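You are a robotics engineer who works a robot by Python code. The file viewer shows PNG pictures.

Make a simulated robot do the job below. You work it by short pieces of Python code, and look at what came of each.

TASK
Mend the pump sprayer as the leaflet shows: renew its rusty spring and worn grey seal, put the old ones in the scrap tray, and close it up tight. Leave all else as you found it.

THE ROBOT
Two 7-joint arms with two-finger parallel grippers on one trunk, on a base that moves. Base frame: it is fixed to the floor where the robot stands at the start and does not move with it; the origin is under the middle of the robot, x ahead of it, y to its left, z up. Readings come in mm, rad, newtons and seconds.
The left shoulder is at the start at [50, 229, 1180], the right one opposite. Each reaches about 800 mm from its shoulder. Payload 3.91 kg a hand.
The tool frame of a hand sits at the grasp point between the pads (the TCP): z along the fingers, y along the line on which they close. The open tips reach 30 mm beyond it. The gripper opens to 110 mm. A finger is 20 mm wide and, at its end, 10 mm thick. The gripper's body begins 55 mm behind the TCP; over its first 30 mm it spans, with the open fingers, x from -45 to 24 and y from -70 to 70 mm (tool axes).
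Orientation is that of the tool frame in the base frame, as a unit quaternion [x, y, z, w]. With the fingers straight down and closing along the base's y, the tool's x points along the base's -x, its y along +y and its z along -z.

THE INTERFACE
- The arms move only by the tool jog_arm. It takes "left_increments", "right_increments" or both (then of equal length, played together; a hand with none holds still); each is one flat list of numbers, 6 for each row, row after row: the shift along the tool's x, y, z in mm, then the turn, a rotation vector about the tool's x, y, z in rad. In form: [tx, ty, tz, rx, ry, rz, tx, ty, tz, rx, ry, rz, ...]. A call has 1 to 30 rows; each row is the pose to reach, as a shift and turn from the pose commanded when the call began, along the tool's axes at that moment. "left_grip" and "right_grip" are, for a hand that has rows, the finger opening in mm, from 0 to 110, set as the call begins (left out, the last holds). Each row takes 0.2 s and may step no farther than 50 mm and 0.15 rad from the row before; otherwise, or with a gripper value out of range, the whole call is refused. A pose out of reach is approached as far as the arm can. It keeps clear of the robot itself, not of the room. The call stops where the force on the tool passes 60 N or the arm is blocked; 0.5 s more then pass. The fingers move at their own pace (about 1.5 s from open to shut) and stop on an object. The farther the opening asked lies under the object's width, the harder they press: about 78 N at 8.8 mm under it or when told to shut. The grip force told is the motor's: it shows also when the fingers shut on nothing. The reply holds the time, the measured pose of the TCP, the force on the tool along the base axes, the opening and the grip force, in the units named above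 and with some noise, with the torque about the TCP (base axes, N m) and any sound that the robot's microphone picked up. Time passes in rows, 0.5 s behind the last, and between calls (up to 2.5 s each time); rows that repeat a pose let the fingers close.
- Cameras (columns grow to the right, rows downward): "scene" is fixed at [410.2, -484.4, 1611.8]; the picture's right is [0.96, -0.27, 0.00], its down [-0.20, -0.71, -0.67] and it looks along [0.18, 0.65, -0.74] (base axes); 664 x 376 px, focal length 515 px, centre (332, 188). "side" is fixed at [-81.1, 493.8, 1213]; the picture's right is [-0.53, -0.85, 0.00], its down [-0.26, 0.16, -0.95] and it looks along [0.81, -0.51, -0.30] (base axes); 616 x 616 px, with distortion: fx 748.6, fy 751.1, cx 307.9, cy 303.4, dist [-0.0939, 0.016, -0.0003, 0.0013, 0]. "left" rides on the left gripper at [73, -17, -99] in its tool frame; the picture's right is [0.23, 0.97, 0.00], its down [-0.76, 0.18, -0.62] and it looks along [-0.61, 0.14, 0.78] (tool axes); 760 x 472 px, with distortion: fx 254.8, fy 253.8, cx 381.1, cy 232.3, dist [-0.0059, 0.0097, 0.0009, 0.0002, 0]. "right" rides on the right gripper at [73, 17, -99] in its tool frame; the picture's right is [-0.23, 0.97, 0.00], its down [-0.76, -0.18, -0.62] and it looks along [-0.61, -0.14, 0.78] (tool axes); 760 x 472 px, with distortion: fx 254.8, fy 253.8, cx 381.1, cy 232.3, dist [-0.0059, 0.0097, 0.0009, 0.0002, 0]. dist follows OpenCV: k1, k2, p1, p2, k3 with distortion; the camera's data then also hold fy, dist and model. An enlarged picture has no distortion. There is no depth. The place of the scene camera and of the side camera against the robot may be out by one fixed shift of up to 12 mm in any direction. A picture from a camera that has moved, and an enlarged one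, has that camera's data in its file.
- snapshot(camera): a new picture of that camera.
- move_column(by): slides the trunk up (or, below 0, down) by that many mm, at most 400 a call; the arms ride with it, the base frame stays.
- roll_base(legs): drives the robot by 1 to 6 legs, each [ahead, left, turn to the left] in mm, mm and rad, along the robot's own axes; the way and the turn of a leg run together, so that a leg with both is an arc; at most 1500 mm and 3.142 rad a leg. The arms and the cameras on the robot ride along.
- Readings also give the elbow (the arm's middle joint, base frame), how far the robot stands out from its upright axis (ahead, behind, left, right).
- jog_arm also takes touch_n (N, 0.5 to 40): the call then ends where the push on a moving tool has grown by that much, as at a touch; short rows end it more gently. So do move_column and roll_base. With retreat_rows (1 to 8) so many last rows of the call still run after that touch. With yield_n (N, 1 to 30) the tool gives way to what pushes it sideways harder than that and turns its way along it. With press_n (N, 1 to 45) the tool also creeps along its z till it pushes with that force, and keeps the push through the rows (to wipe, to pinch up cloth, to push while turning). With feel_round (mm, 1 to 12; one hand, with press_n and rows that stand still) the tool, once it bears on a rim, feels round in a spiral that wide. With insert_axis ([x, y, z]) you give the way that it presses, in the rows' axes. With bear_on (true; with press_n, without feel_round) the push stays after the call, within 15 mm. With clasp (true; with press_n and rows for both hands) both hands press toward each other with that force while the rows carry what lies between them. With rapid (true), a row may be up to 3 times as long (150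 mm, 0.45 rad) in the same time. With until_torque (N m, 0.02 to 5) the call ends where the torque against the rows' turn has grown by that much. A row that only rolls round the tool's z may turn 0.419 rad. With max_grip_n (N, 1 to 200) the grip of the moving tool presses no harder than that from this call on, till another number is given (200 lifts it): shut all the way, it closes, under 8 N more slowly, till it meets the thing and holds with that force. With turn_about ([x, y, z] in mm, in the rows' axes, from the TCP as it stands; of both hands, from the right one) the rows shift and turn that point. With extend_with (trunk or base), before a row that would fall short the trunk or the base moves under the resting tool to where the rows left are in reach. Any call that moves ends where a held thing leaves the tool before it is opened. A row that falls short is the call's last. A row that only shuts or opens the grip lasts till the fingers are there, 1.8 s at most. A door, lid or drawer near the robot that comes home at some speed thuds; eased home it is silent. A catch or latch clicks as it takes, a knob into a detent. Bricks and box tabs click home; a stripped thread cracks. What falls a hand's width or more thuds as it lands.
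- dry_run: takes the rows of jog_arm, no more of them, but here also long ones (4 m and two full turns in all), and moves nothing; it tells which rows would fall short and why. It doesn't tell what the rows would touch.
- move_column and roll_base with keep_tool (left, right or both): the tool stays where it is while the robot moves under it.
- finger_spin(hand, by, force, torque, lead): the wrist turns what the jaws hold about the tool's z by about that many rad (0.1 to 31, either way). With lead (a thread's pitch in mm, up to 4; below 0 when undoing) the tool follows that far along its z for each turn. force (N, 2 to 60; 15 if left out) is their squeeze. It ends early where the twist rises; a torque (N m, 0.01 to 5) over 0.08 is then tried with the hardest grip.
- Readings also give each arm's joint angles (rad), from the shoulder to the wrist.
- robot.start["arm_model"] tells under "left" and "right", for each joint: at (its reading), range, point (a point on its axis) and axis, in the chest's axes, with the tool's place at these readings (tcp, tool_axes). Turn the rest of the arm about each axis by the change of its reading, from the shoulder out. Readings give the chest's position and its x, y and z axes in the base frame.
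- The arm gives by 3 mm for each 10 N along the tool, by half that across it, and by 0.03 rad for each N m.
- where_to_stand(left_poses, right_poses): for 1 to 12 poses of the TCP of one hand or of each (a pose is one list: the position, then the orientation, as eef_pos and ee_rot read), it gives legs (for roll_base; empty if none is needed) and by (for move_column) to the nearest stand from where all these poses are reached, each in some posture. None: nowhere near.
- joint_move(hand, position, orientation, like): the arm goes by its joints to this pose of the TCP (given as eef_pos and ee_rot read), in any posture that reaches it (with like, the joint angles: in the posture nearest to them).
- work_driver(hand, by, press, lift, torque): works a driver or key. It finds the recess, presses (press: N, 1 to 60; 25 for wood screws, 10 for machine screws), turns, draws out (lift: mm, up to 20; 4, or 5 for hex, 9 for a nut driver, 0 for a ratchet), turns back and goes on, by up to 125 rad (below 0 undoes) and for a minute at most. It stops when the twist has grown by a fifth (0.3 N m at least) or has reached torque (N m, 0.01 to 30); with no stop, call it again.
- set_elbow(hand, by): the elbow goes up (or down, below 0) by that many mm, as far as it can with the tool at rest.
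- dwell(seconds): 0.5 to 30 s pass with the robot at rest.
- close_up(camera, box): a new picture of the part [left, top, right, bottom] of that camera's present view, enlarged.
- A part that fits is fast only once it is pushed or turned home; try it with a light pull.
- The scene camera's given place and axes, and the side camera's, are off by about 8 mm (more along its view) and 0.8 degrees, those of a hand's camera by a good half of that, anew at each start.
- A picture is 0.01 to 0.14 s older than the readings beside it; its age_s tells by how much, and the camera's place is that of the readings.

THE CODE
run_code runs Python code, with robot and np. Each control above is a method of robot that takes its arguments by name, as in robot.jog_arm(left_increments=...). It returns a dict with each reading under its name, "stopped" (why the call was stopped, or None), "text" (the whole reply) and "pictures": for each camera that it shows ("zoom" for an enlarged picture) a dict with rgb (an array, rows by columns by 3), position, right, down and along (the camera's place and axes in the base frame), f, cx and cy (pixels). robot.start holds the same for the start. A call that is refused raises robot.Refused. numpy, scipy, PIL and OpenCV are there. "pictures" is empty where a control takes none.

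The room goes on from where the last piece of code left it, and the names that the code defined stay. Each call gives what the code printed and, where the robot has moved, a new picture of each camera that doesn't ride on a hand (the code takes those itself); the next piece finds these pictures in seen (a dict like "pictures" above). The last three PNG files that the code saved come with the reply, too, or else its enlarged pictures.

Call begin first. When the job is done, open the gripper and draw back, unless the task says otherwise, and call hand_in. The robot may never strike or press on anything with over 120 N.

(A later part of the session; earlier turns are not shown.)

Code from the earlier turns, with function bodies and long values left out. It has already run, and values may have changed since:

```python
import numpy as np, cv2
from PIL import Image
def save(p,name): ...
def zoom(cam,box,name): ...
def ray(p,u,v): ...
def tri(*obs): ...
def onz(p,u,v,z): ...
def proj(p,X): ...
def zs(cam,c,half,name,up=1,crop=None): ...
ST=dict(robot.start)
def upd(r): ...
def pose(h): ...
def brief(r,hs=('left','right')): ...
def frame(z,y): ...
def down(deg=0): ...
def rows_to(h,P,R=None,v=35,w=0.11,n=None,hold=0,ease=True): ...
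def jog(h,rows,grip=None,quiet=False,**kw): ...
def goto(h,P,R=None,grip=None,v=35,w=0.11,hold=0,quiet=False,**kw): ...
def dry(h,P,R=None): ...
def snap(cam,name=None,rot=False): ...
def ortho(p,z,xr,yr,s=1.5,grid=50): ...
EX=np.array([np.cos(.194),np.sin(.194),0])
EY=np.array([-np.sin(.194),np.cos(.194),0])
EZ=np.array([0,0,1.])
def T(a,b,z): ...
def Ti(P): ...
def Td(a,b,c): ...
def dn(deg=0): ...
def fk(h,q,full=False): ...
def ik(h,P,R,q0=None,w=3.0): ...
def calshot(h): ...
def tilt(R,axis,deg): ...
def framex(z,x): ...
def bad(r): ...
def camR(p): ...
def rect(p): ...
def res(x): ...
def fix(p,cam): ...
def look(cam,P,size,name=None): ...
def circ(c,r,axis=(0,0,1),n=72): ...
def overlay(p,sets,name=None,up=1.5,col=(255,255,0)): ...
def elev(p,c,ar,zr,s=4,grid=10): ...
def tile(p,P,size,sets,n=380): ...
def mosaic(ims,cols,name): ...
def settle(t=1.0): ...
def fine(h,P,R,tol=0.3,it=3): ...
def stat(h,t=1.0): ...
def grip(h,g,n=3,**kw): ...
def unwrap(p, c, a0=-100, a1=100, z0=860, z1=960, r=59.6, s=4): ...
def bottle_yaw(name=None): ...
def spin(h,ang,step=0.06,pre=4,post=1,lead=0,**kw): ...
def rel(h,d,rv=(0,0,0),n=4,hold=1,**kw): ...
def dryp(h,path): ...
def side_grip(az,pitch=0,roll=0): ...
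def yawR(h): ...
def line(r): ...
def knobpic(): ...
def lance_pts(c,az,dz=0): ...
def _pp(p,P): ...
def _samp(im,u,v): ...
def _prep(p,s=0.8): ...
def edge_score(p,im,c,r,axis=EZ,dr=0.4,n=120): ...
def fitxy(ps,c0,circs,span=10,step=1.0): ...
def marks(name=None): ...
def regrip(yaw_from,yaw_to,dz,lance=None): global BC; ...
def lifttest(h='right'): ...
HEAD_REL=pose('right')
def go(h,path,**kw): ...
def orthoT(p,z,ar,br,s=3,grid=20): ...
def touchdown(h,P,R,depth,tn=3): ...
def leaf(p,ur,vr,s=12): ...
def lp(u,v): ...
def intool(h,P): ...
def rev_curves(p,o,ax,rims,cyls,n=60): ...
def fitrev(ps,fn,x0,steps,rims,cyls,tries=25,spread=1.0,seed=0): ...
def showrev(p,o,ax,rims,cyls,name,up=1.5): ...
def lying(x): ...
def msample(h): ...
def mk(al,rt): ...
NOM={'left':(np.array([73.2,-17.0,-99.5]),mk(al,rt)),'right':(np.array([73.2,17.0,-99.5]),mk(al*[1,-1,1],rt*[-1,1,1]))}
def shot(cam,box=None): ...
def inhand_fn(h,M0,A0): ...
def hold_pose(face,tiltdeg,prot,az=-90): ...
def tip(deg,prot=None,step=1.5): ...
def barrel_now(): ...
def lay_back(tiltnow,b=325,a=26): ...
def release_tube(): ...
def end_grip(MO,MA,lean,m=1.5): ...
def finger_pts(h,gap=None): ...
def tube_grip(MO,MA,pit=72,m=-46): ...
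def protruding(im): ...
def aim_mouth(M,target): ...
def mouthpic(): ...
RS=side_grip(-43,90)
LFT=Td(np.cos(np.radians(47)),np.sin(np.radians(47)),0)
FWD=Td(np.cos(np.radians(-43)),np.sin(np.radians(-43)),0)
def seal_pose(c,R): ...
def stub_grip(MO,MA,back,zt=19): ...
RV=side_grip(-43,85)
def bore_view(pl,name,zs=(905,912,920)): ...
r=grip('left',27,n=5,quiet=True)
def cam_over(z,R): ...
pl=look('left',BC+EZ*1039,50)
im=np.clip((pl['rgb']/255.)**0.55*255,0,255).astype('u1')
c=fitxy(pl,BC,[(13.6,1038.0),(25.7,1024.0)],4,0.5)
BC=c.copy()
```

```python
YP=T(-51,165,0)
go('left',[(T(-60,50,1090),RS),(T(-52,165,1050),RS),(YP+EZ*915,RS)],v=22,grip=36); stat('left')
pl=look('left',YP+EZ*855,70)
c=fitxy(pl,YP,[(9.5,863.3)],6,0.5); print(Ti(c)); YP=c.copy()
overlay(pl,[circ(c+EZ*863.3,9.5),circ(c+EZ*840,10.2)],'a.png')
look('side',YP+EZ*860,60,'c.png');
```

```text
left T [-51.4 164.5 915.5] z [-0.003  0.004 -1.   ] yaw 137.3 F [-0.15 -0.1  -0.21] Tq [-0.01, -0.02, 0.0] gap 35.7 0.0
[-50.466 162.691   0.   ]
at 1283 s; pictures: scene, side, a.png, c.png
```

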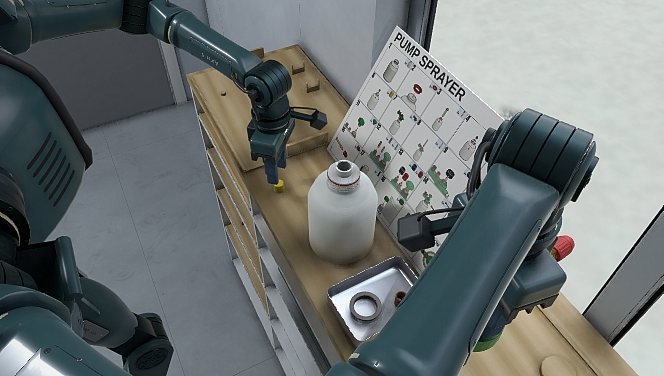

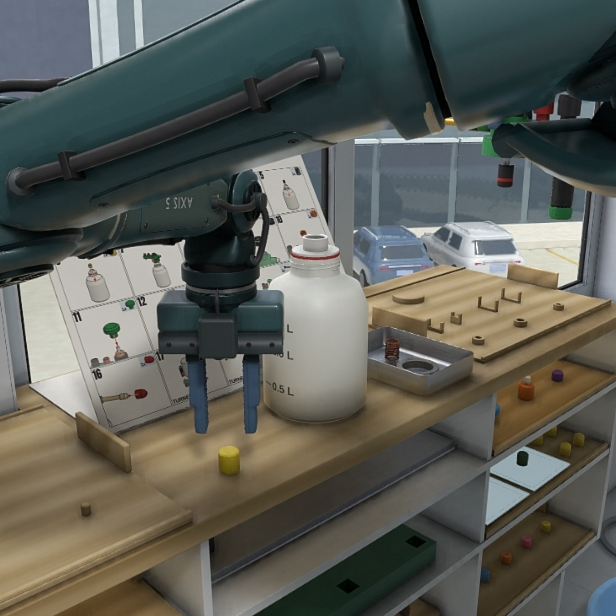

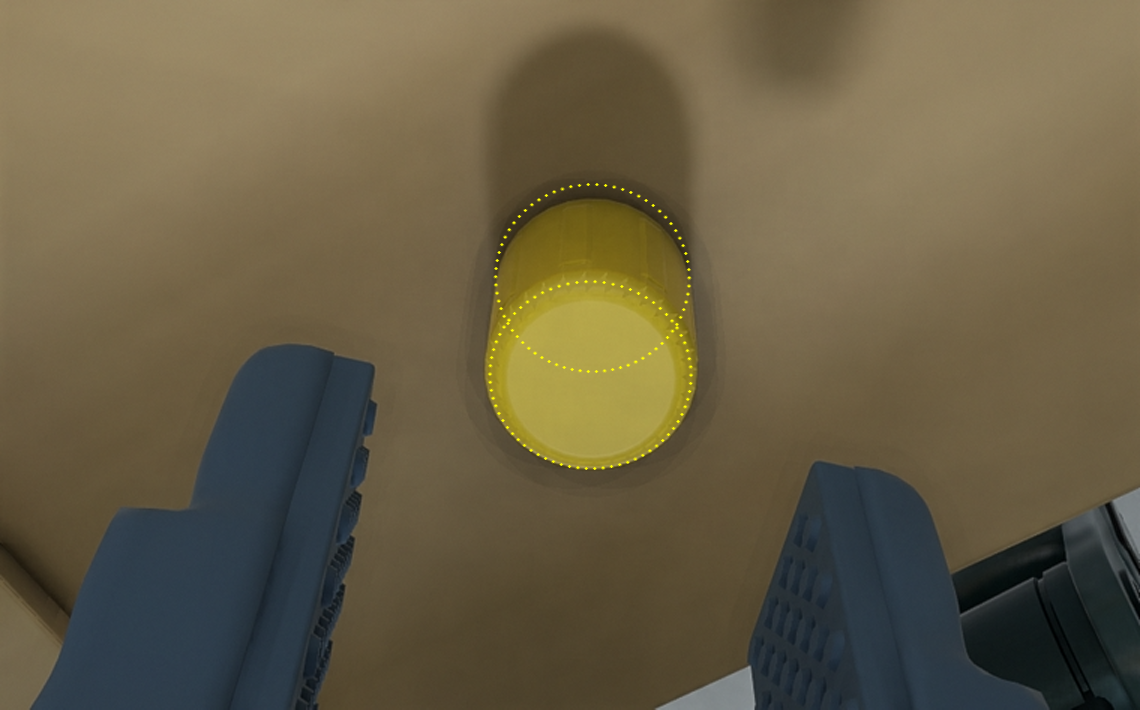

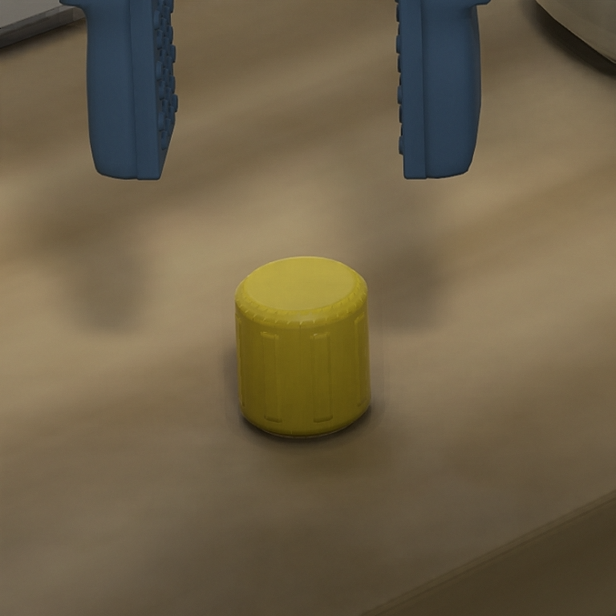

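```python
r=goto('left',YP+EZ*884,RS,v=3,touch_n=1.8,quiet=True); print(r['stopped']); stat('left')
P,R=pose('left'); pl=look('left',YP+EZ*858,70)
c=fitxy(pl,YP,[(8.0,863.0)],4,0.5); print(intool('left',c+EZ*863))
overlay(pl,[circ(c+EZ*863,8.0),circ(c+EZ*841.5,10.2)],'a.png')
look('side',YP+EZ*860,60,'c.png'); look('scene',YP+EZ*860,60,'b.png');
```

```text
None
left T [-48.5 161.5 883.2] z [ 0.  0. -1.] yaw 136.8 F [-0.12  0.07 -0.19] Tq [0.04, 0.01, -0.02] gap 35.7 0.0
[-1.382 -0.643 20.2  ]
at 1287 s; pictures: scene, side, a.png, c.png, b.png
```

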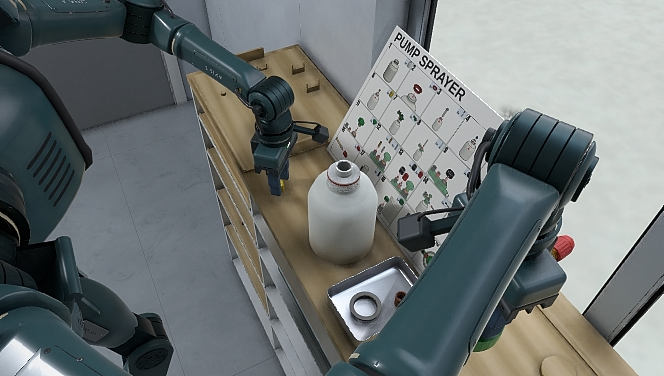

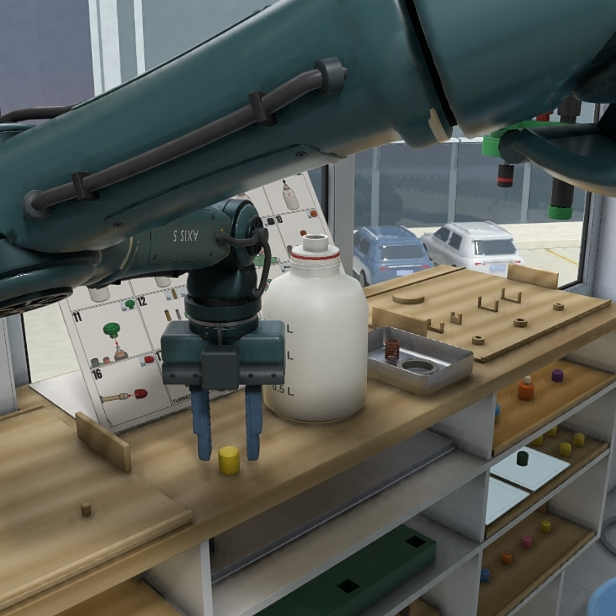

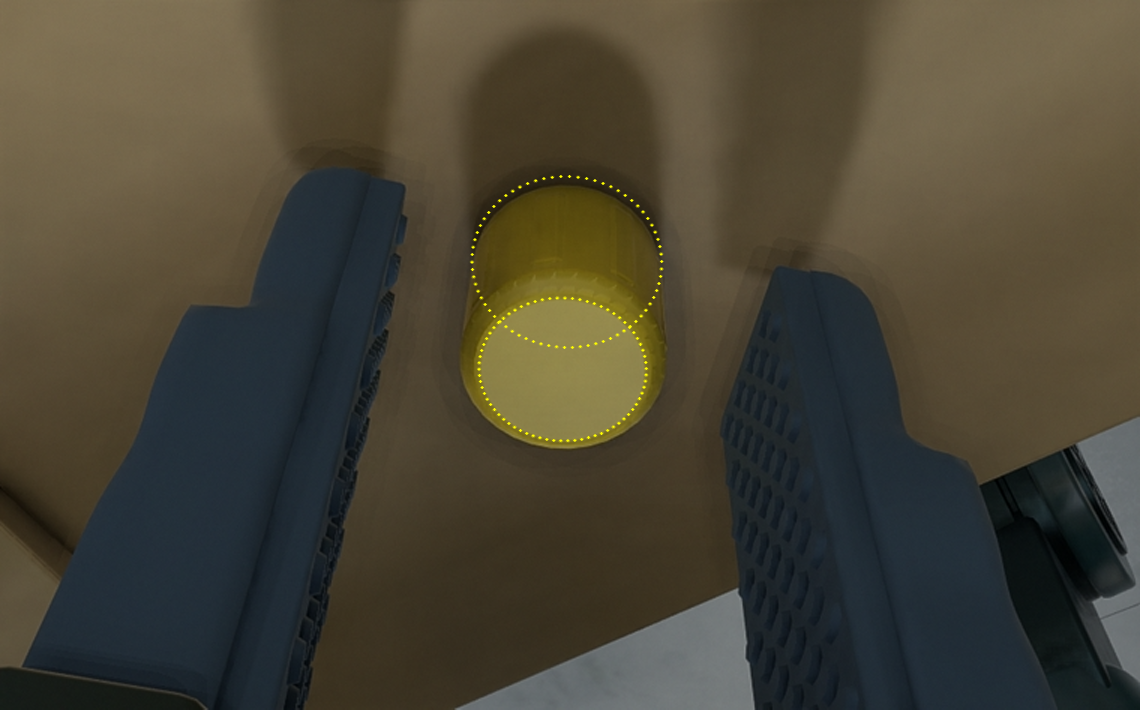

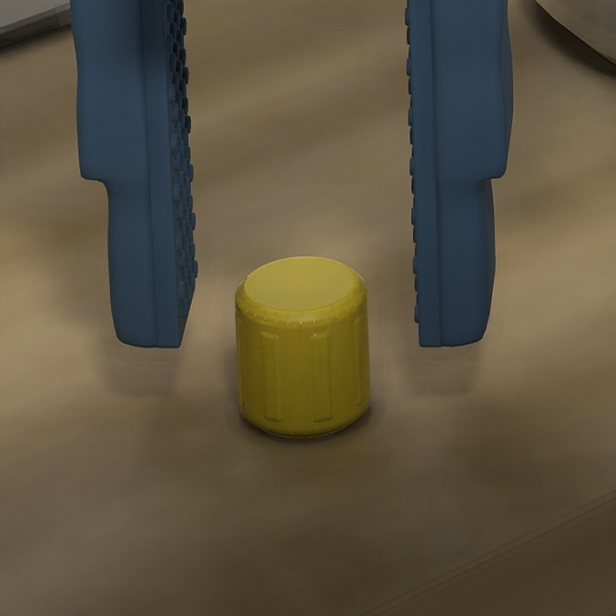

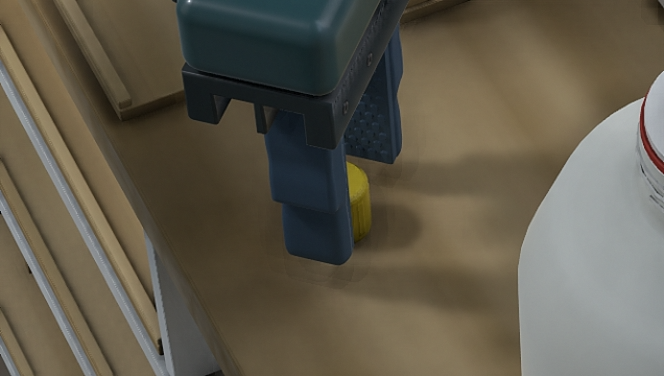

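```python
rel('left',LFT*0.6-FWD*1.4,n=2,hold=2,quiet=True)
grip('left',8,n=8,max_grip_n=20,quiet=True); stat('left')
rel('left',[0,0,30],n=8,quiet=True); settle()
go('left',[(T(-52,160,1100),RS),(T(-10,40,1125),RS),(BC+EZ*1120,RS)],v=22)
go('left',[(BC+EZ*1090,RS)],v=8); stat('left')
P,R=pose('left'); pl=look('left',BC+EZ*1045,70,'a.png')
look('side',BC+EZ*1042,60,'c.png'); look('scene',BC+EZ*1042,50,'b.png');
```

```text
left T [-49.  164.2 883.4] z [ 0.  0. -1.] yaw 136.8 F [-0.36 -0.12  0.25] Tq [-0.03, 0.02, 0.02] gap 19.3 15.1
left T [   6.7   -4.9 1088.9] z [ 0.004 -0.005 -1.   ] yaw 136.9 F [ 0.34 -0.37 -0.02] Tq [0.0, -0.01, -0.02] gap 19.3 14.8
at 1303 s; pictures: scene, side, a.png, c.png, b.png
```

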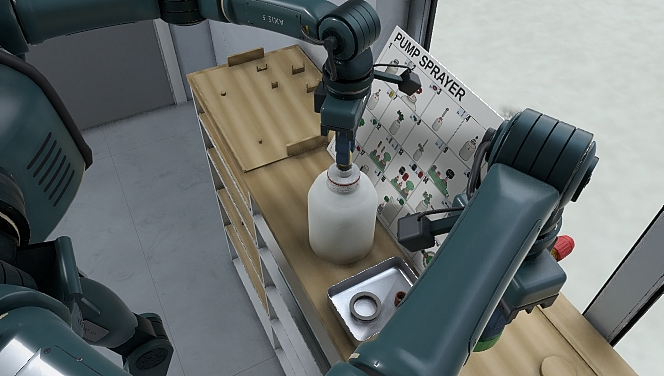

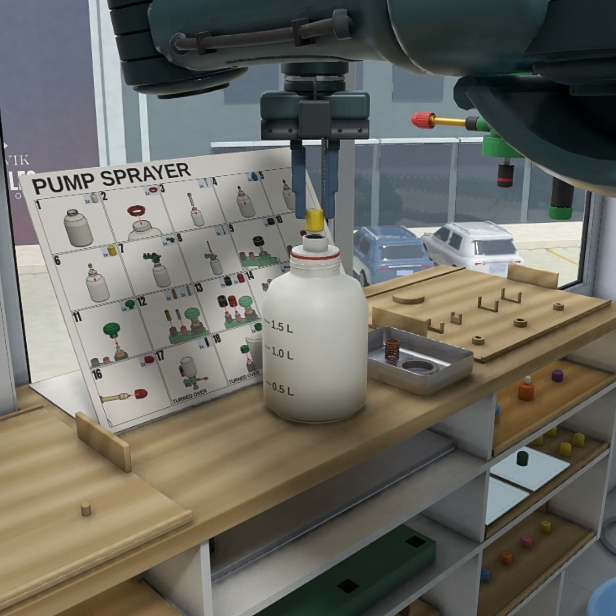

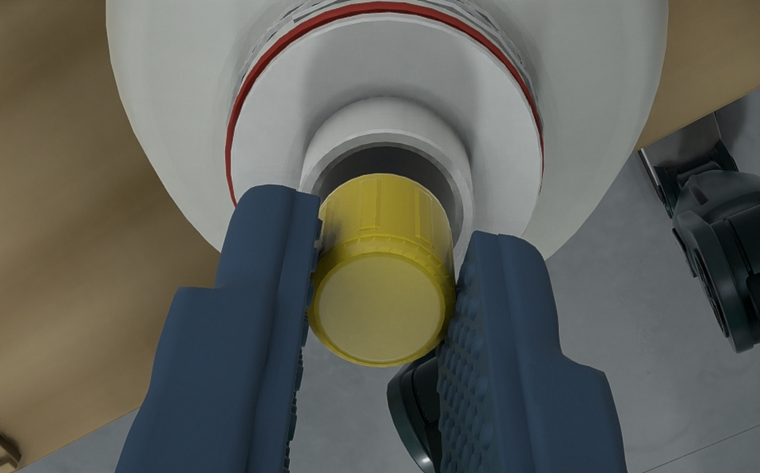

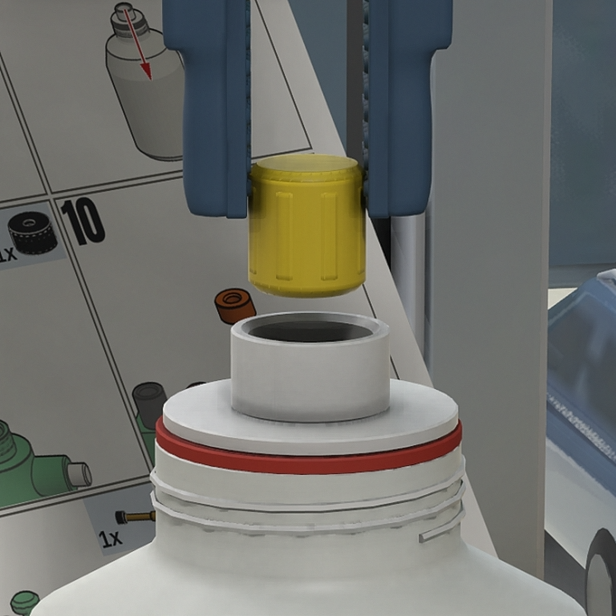

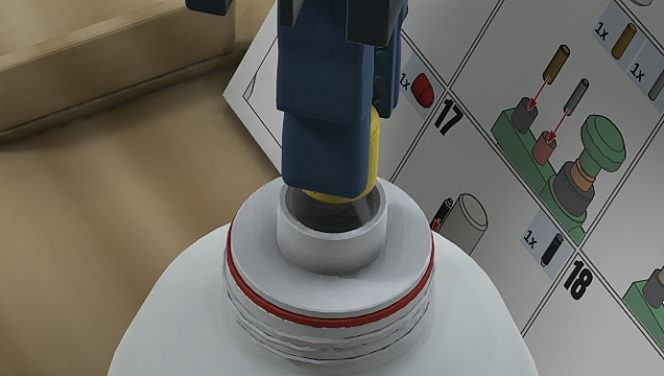

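```python
rel('left',-LFT*0.5-FWD*1.0-EZ*3,n=3,hold=2,quiet=True)
r=rel('left',[0,0,-16],n=16,hold=0,touch_n=1.8,quiet=True); print(r['stopped']); stat('left')
P,R=pose('left'); pl=look('left',BC+EZ*1045,60,'a.png')
look('side',BC+EZ*1042,60,'c.png');
```

```text
None
left T [   4.4   -4.1 1070.3] z [ 0.004 -0.005 -1.   ] yaw 136.9 F [ 0.15 -0.24 -0.15] Tq [0.0, 0.01, 0.03] gap 19.3 14.8
at 1308 s; pictures: scene, side, a.png, c.png
```

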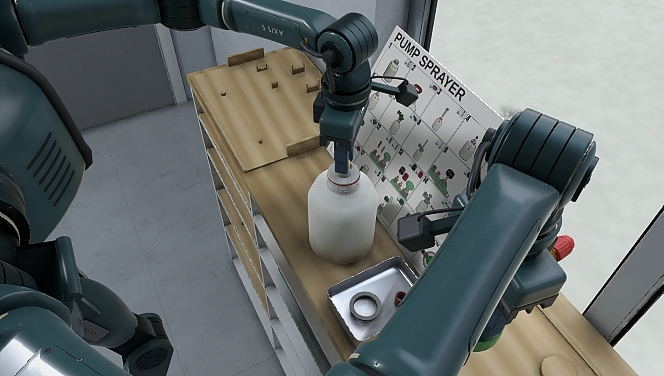

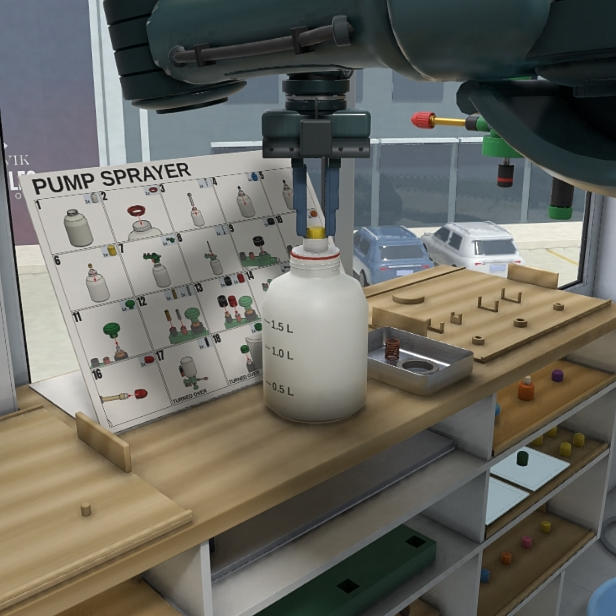

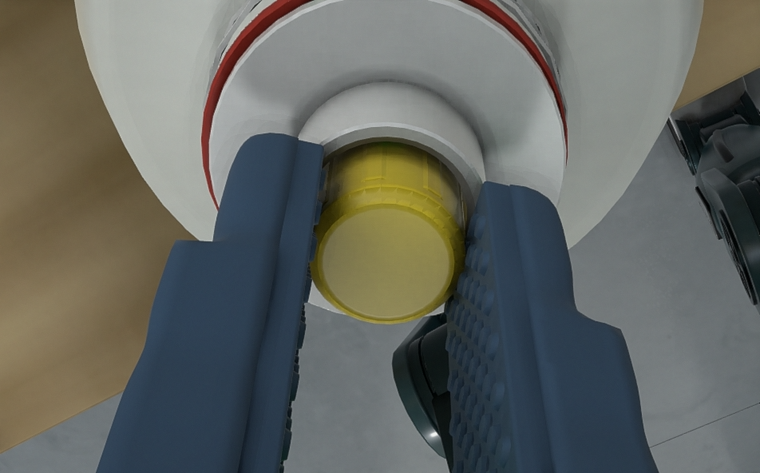

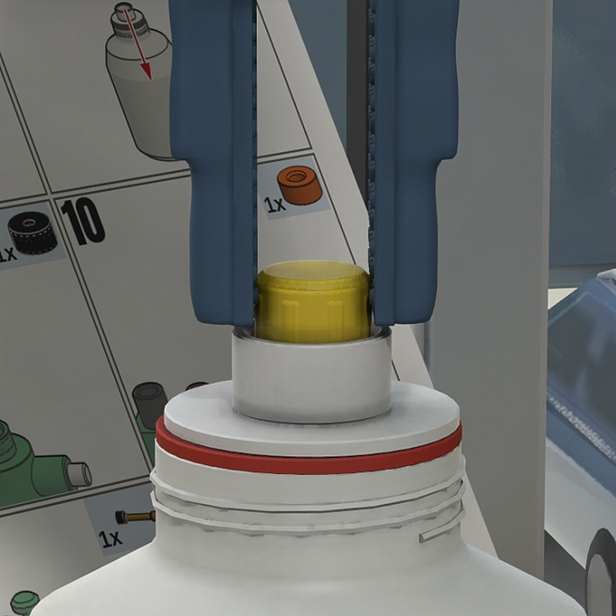

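```python
rel('left',LFT*0.5,n=2,hold=2,quiet=True)
r=grip('left',28,n=5,quiet=True); print([l for l in r['text'].split('\n') if 'hear' in l]); settle()
rel('left',[0,0,25],n=5,quiet=True)
def cam_over(z,R): return BC+Td(4.0,1.5,0)+EZ*(z+4)-R.apply(NOM['left'][0])
go('left',[(cam_over(1195,RV),RV),(cam_over(1150,RV),RV)],v=15); stat('left')
pl=look('left',BC+EZ*1039,50); print(Ti(pl['position'])); PL_YEL=pl
im=np.clip((pl['rgb']/255.)**0.7*255,0,255).astype('u1'); Image.fromarray(im).save('a.png')
c=fitxy(pl,BC,[(13.6,1038.0),(25.7,1024.0)],4,0.5); print(Ti(c)); BC=c.copy()
bore_view(pl,'b.png',(953,963,973))
look('side',BC+EZ*1030,60,'c.png')
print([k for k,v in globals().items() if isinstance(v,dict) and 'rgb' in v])
```

```text
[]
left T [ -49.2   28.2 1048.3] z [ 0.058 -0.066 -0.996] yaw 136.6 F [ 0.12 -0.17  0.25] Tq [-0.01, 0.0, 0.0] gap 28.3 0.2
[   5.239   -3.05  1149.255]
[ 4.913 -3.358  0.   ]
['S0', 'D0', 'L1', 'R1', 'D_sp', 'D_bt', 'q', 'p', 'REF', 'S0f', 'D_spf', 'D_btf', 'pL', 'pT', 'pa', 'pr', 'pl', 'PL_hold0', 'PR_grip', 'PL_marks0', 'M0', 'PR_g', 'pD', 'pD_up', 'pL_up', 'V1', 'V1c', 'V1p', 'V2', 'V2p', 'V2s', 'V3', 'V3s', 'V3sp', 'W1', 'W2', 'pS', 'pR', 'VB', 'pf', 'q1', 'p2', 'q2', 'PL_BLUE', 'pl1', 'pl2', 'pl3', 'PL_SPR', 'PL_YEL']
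at 1317 s; pictures: scene, side, a.png, b.png, c.png
```

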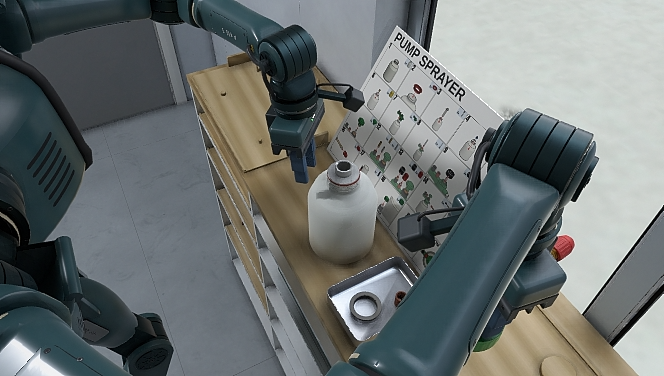

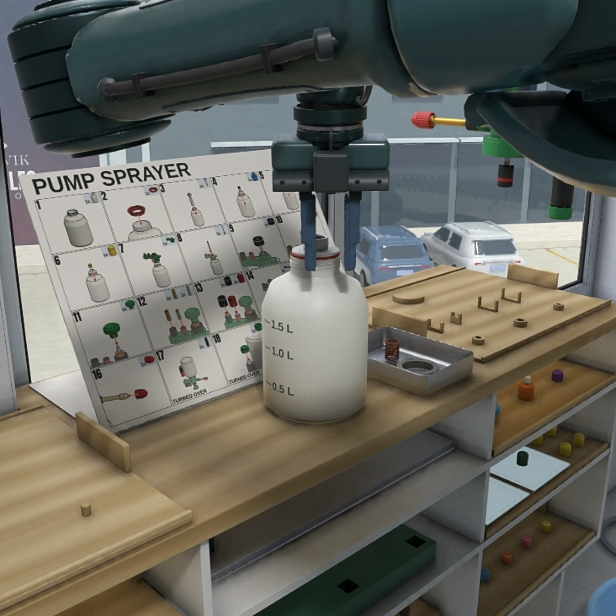

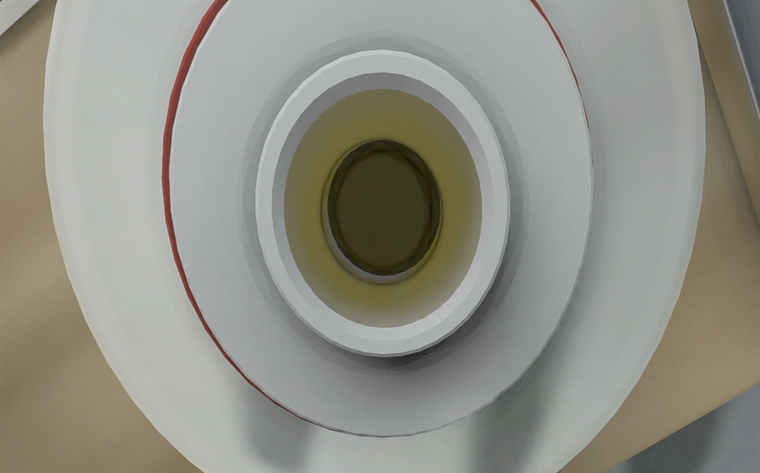

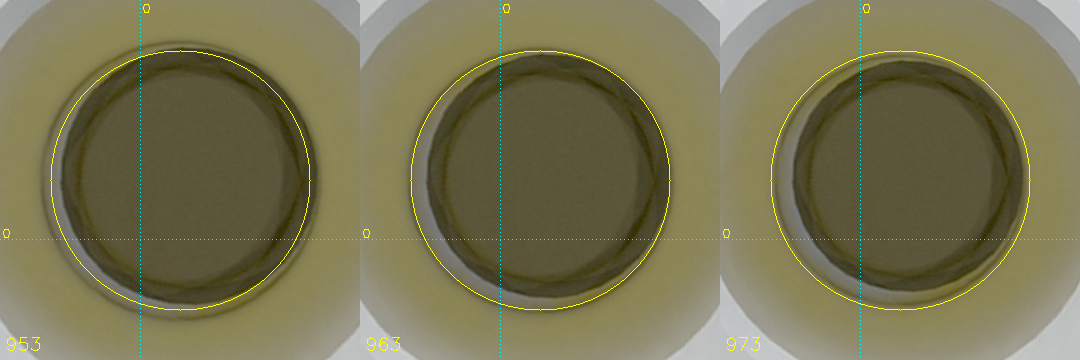

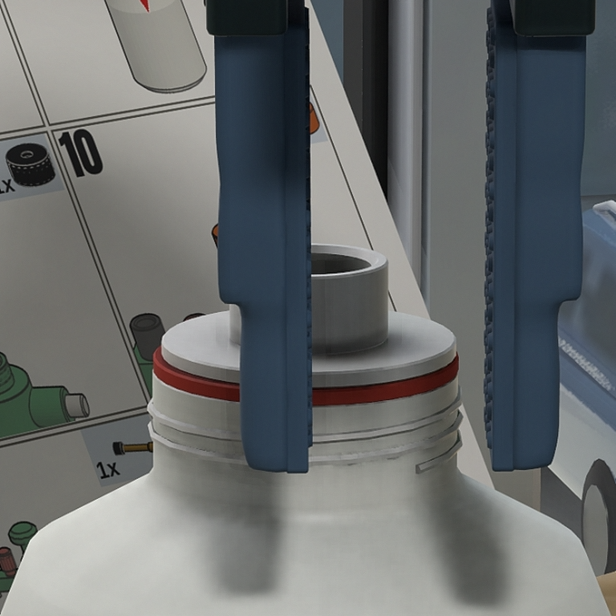

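```python
go('left',[(T(-60,60,1110),RS),(T(-50,330,1130),RS)],v=28,grip=40)
RD=dn(-7.4)
go('right',[(T(-10,-200,1185),RD),(T(4.8,-4.3,1185),RD)],v=18)
go('right',[(T(4.8,-4.3,1158),RD)],v=6); stat('right'); print(ST['right_joint angles'])
look('side',BC+EZ*1050,60,'c.png'); look('scene',BC+EZ*1050,70,'b.png'); look('right',BC+EZ*1080,200,'a.png');
```

```text
right T [   5.3   -4.9 1159.3] z [ 0.     0.002 -1.   ] yaw -7.4 F [-0.23 -0.11 -2.86] Tq [0.05, -0.05, 0.0] gap 46.0 77.9
[1.834, 0.274, -1.674, 1.351, -1.316, 1.593, -1.946]
at 1327 s; pictures: scene, side, c.png, b.png, a.png
```

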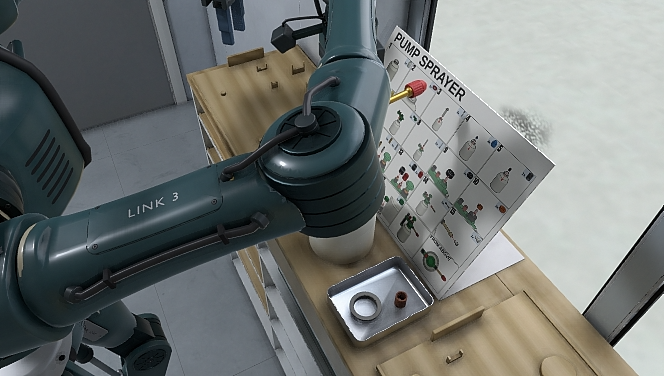

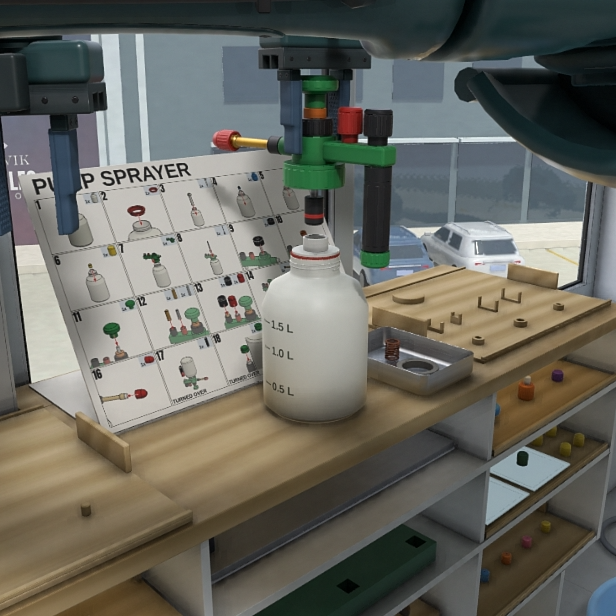

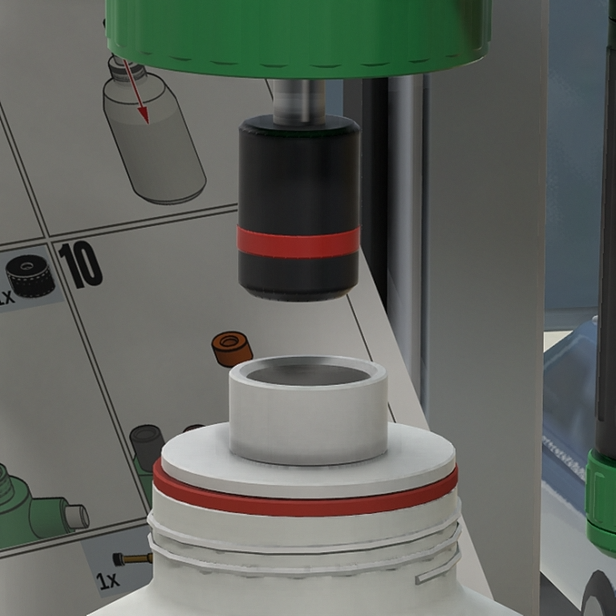

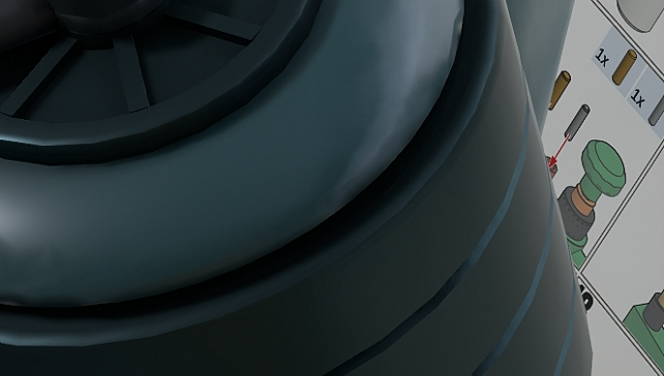

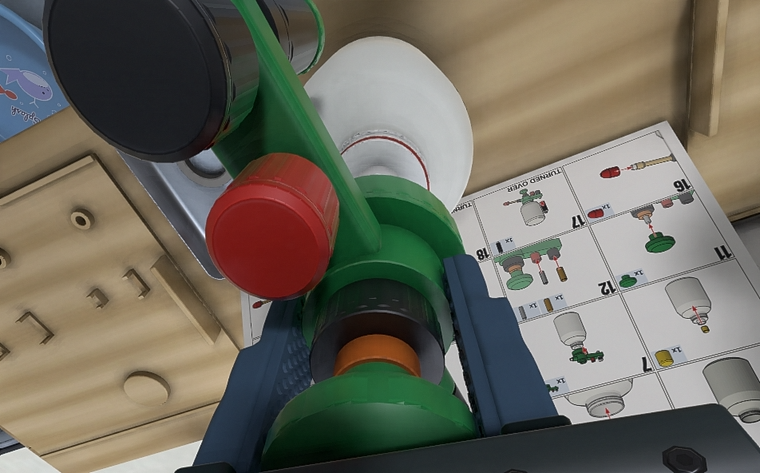

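```python
rel('right',-LFT*1.5-EZ*9,n=4,hold=2,quiet=True); stat('right')
q=look('side',BC+EZ*1045,60,'c.png')
RW=side_grip(-95,15); PW=T(20,135,1020)
path=[(T(-20,280,1100),side_grip(-75,55)),(T(15,190,1040),side_grip(-92,22)),(PW,RW)]
r=dryp('left',path); print(ik('left',PW,RW))
if 'every row' in r['text']:
    go('left',path,v=22); stat('left'); print(ST['left_joint angles'])
    pl=look('left',BC+EZ*1045,70,'a.png')
```

```text
right T [   5.5   -6.2 1150.3] z [ 0.     0.002 -1.   ] yaw -7.4 F [-0.24  0.19 -2.68] Tq [0.01, -0.03, 0.03] gap 46.0 77.8
dry left every row is in reach
(array([ 0.759,  0.529, -0.716,  1.209, -1.036,  1.318, -1.459]), 0.1)
left T [  18.4  135.3 1017.7] z [-0.089 -0.961 -0.26 ] yaw 84.8 F [-0.06  0.17  0.1 ] Tq [0.0, -0.01, -0.03] gap 40.5 0.1
[0.883, 0.62, -0.991, 1.204, -0.805, 1.208, -1.55]
at 1335 s; pictures: scene, side, c.png, a.png
```

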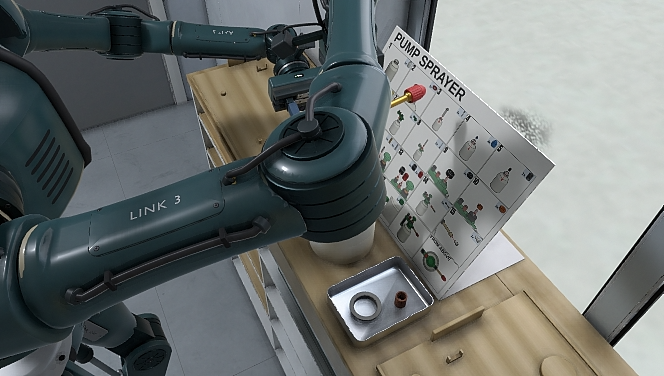

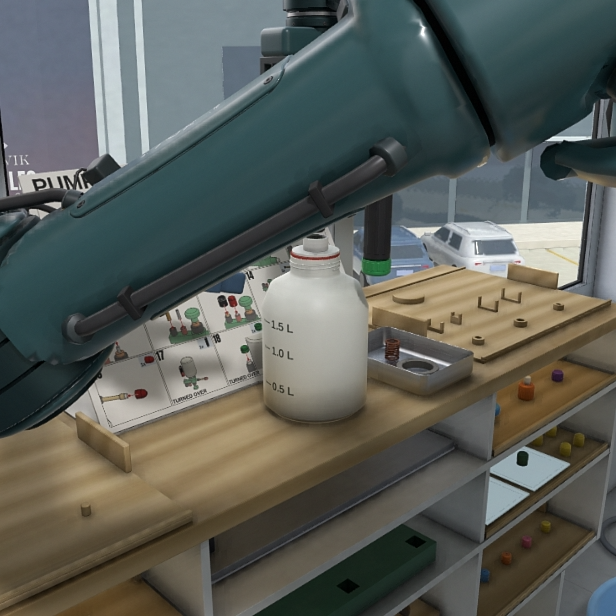

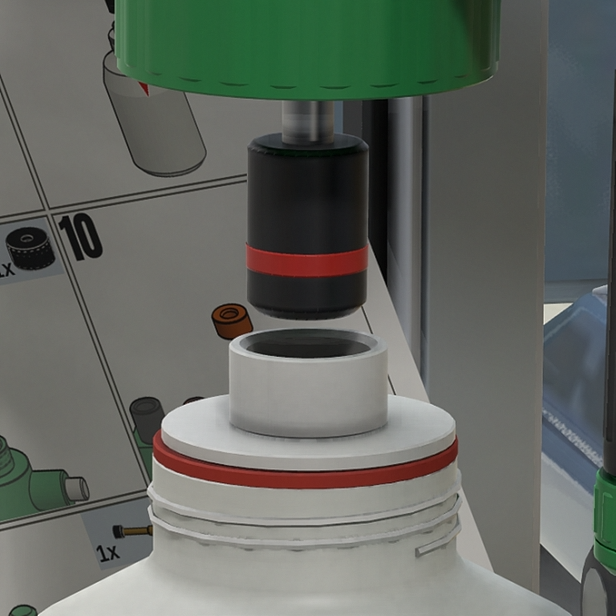

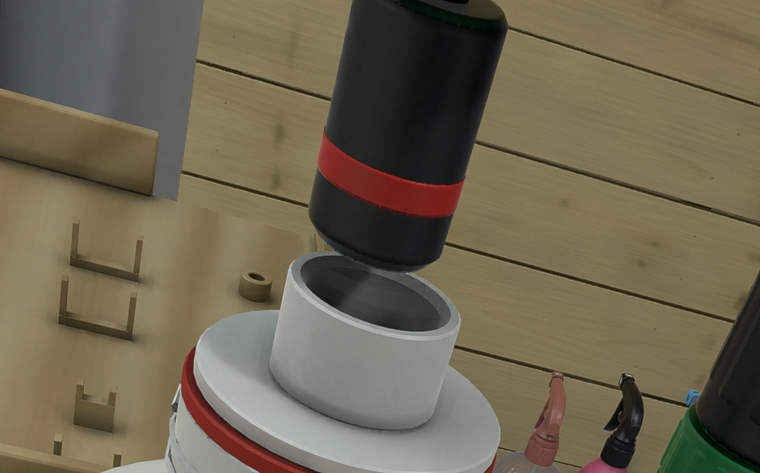

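```python
q=look('side',BC+EZ*1045,60)
e1=elev(pl,BC,(-30,30),(1005,1075),s=8,grid=10); e2=elev(q,BC,(-30,30),(1005,1075),s=8,grid=10)
mosaic([e1,e2],2,'a.png')
for p in (pl,q):
    n=BC-p['position']; n[2]=0; n/=np.linalg.norm(n); e=np.cross(n,EZ); print('right dir',[round(e@EX,2),round(e@EY,2)])
```

```text
right dir [np.float64(-0.99), np.float64(0.16)]
right dir [np.float64(-0.69), np.float64(-0.73)]
at 1335 s; pictures: a.png
```

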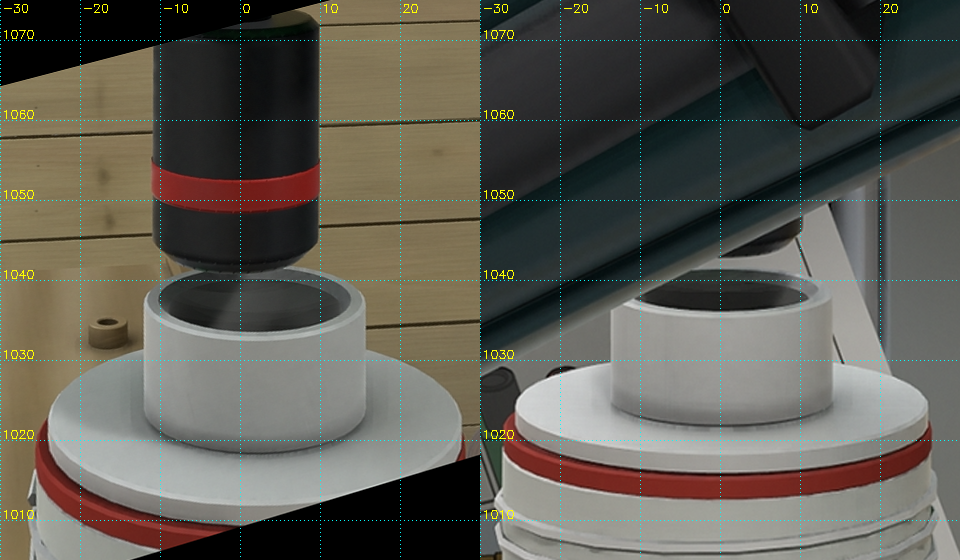

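```python
rel('right',Td(-2.16,1.63,-2),n=3,hold=2,quiet=True); stat('right')
pl=look('left',BC+EZ*1045,70); q=look('side',BC+EZ*1045,60)
e1=elev(pl,BC,(-30,30),(1005,1075),s=8,grid=10); e2=elev(q,BC,(-30,30),(1005,1075),s=8,grid=10)
mosaic([e1,e2],2,'a.png')
```

```text
right T [   2.1   -5.  1148.4] z [ 0.     0.002 -1.   ] yaw -7.4 F [ 0.17 -0.04 -2.93] Tq [0.03, -0.03, 0.02] gap 46.0 77.6
at 1338 s; pictures: scene, side, a.png
```

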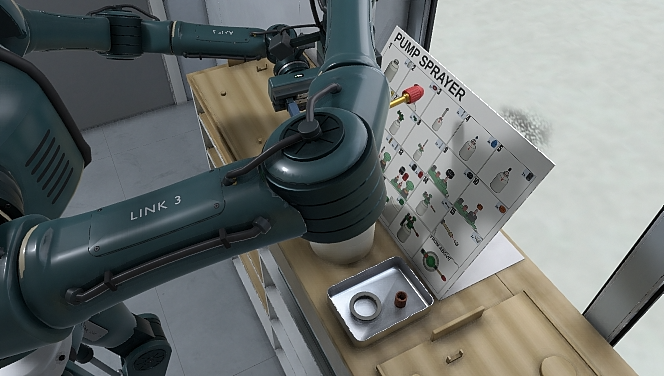

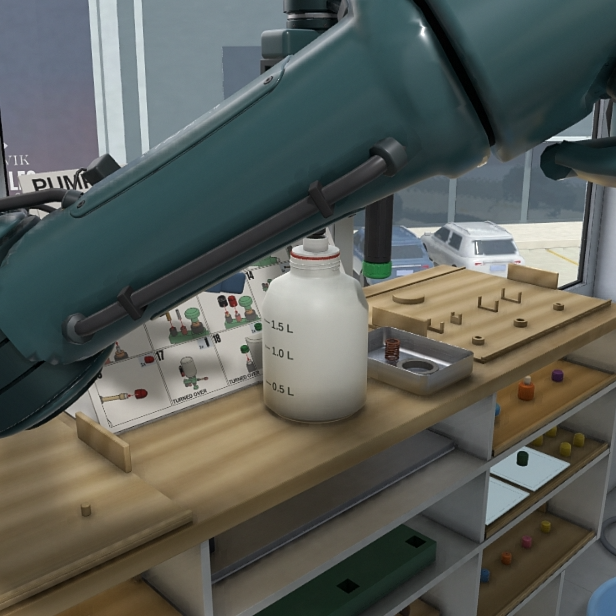

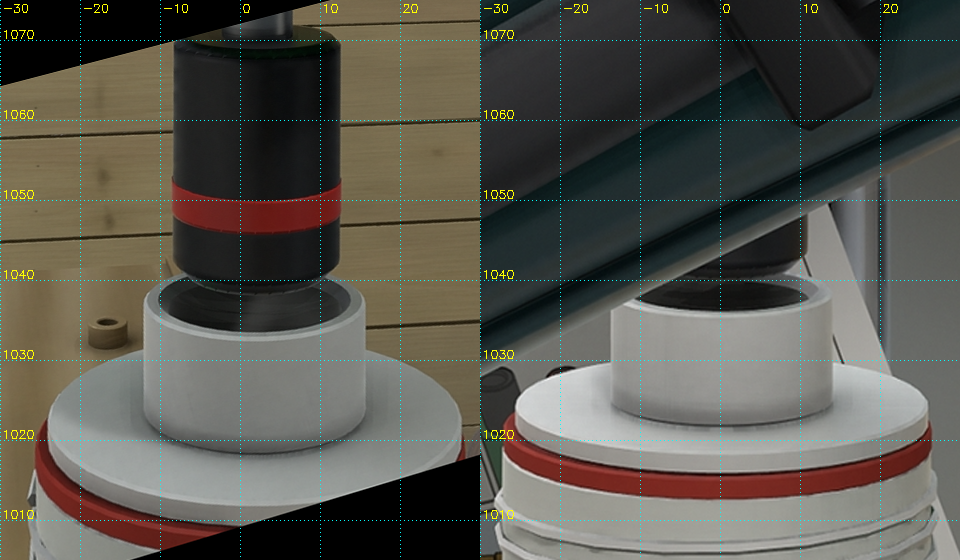

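```python
rel('right',Td(0.3,0.1,0),n=1,hold=1,quiet=True)
r=rel('right',[0,0,-12],n=12,hold=0,touch_n=2.5,quiet=True); print(r['stopped']); stat('right')
pl=look('left',BC+EZ*1045,90); e1=elev(pl,BC,(-45,45),(990,1085),s=6,grid=10)
if not r['stopped']:
    r=rel('right',[0,0,-25],n=14,hold=0,touch_n=2.5,quiet=True); print(r['stopped']); stat('right')
pl=look('left',BC+EZ*1040,90); e2=elev(pl,BC,(-45,45),(990,1085),s=6,grid=10)
mosaic([e1,e2],2,'a.png'); look('right',BC+EZ*1080,200,'b.png');
```

```text
None
right T [   3.5   -4.8 1137.6] z [ 0.006 -0.001 -1.   ] yaw -7.3 F [-0.05 -0.2  -2.67] Tq [0.01, -0.03, -0.01] gap 46.0 78.1
None
right T [   2.8   -5.2 1110.2] z [ 0.006 -0.001 -1.   ] yaw -7.3 F [-0.15  0.18 -2.93] Tq [0.01, -0.03, -0.02] gap 46.0 77.6
at 1346 s; pictures: scene, side, a.png, b.png
```

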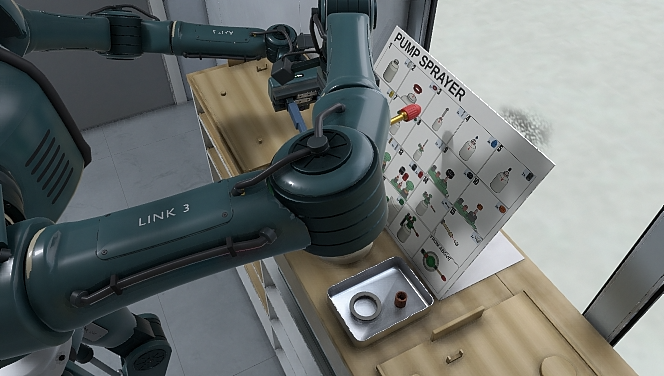

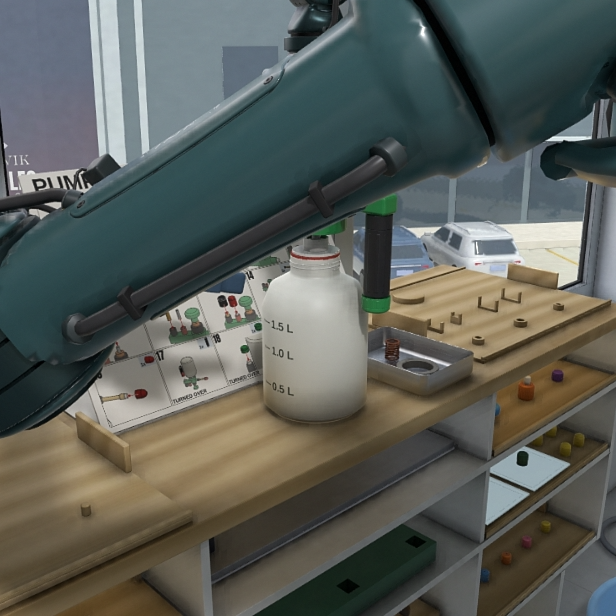

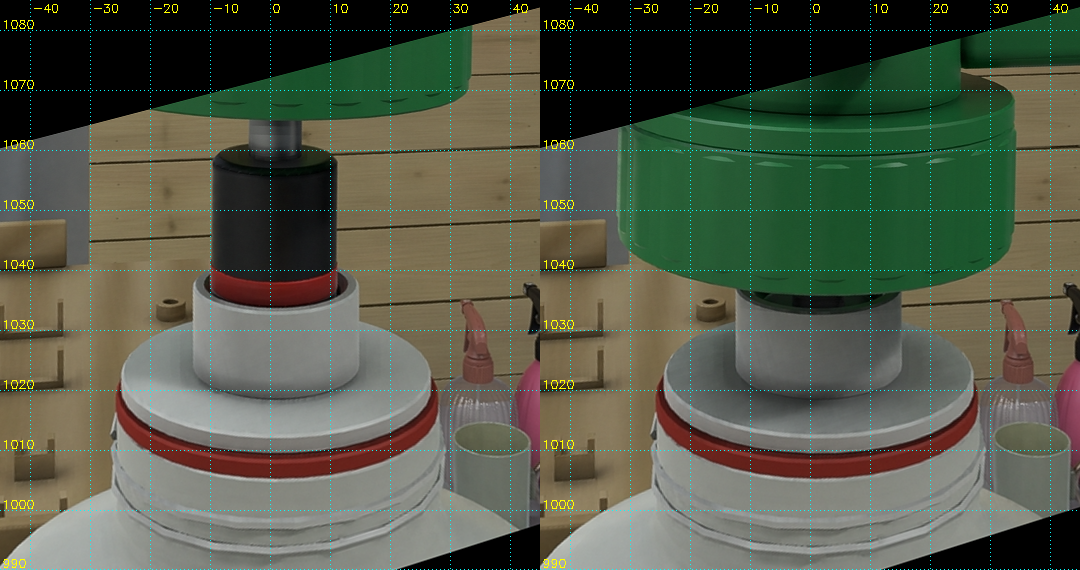

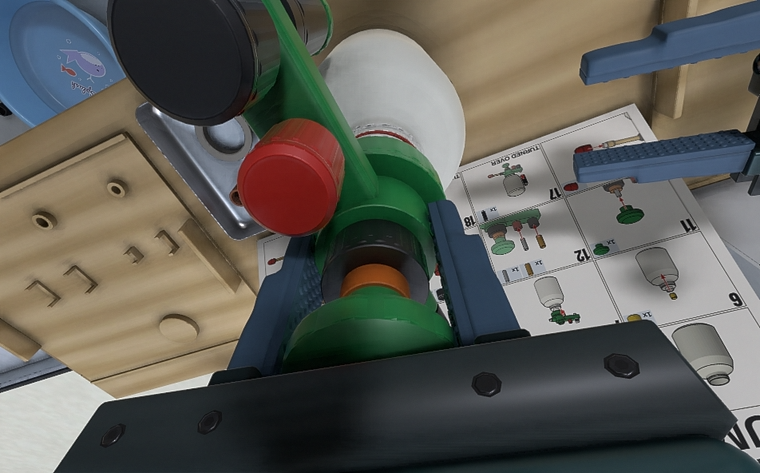

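```python
r=rel('right',[0,0,-22],n=11,hold=0,touch_n=3,quiet=True); print(r['stopped']); stat('right')
if not r['stopped']:
    r=rel('right',[0,0,-14],n=16,hold=0,touch_n=4,quiet=True); print(r['stopped'],[l for l in r['text'].split('\n') if 'hear' in l]); stat('right')
pl=look('left',BC+EZ*1020,110); e2=elev(pl,BC,(-50,50),(975,1070),s=6,grid=10)
q=look('side',BC+EZ*1020,100); e1=elev(q,BC,(-50,50),(975,1070),s=6,grid=10)
mosaic([e2,e1],2,'a.png')
print(Ti(HEAD_REL[0]) if isinstance(HEAD_REL,tuple) else Ti(HEAD_REL))
```

```text
None
right T [   2.6   -4.7 1089.6] z [ 0.006 -0.001 -1.   ] yaw -7.3 F [-0.05 -0.18 -2.98] Tq [0.03, -0.01, -0.02] gap 46.0 77.9
stopped in row 16 (right hand): the force on the tool changed by as much as was asked; the commanded pose now lies on the row's line, as far along as the tool got []
right T [   2.3   -3.6 1078.4] z [ 0.004 -0.001 -1.   ] yaw -7.3 F [-0.1   0.09 -2.6 ] Tq [0.03, 0.14, -0.01] gap 46.0 78.1
[   3.399   -1.891 1081.9  ]
at 1355 s; pictures: scene, side, a.png
```

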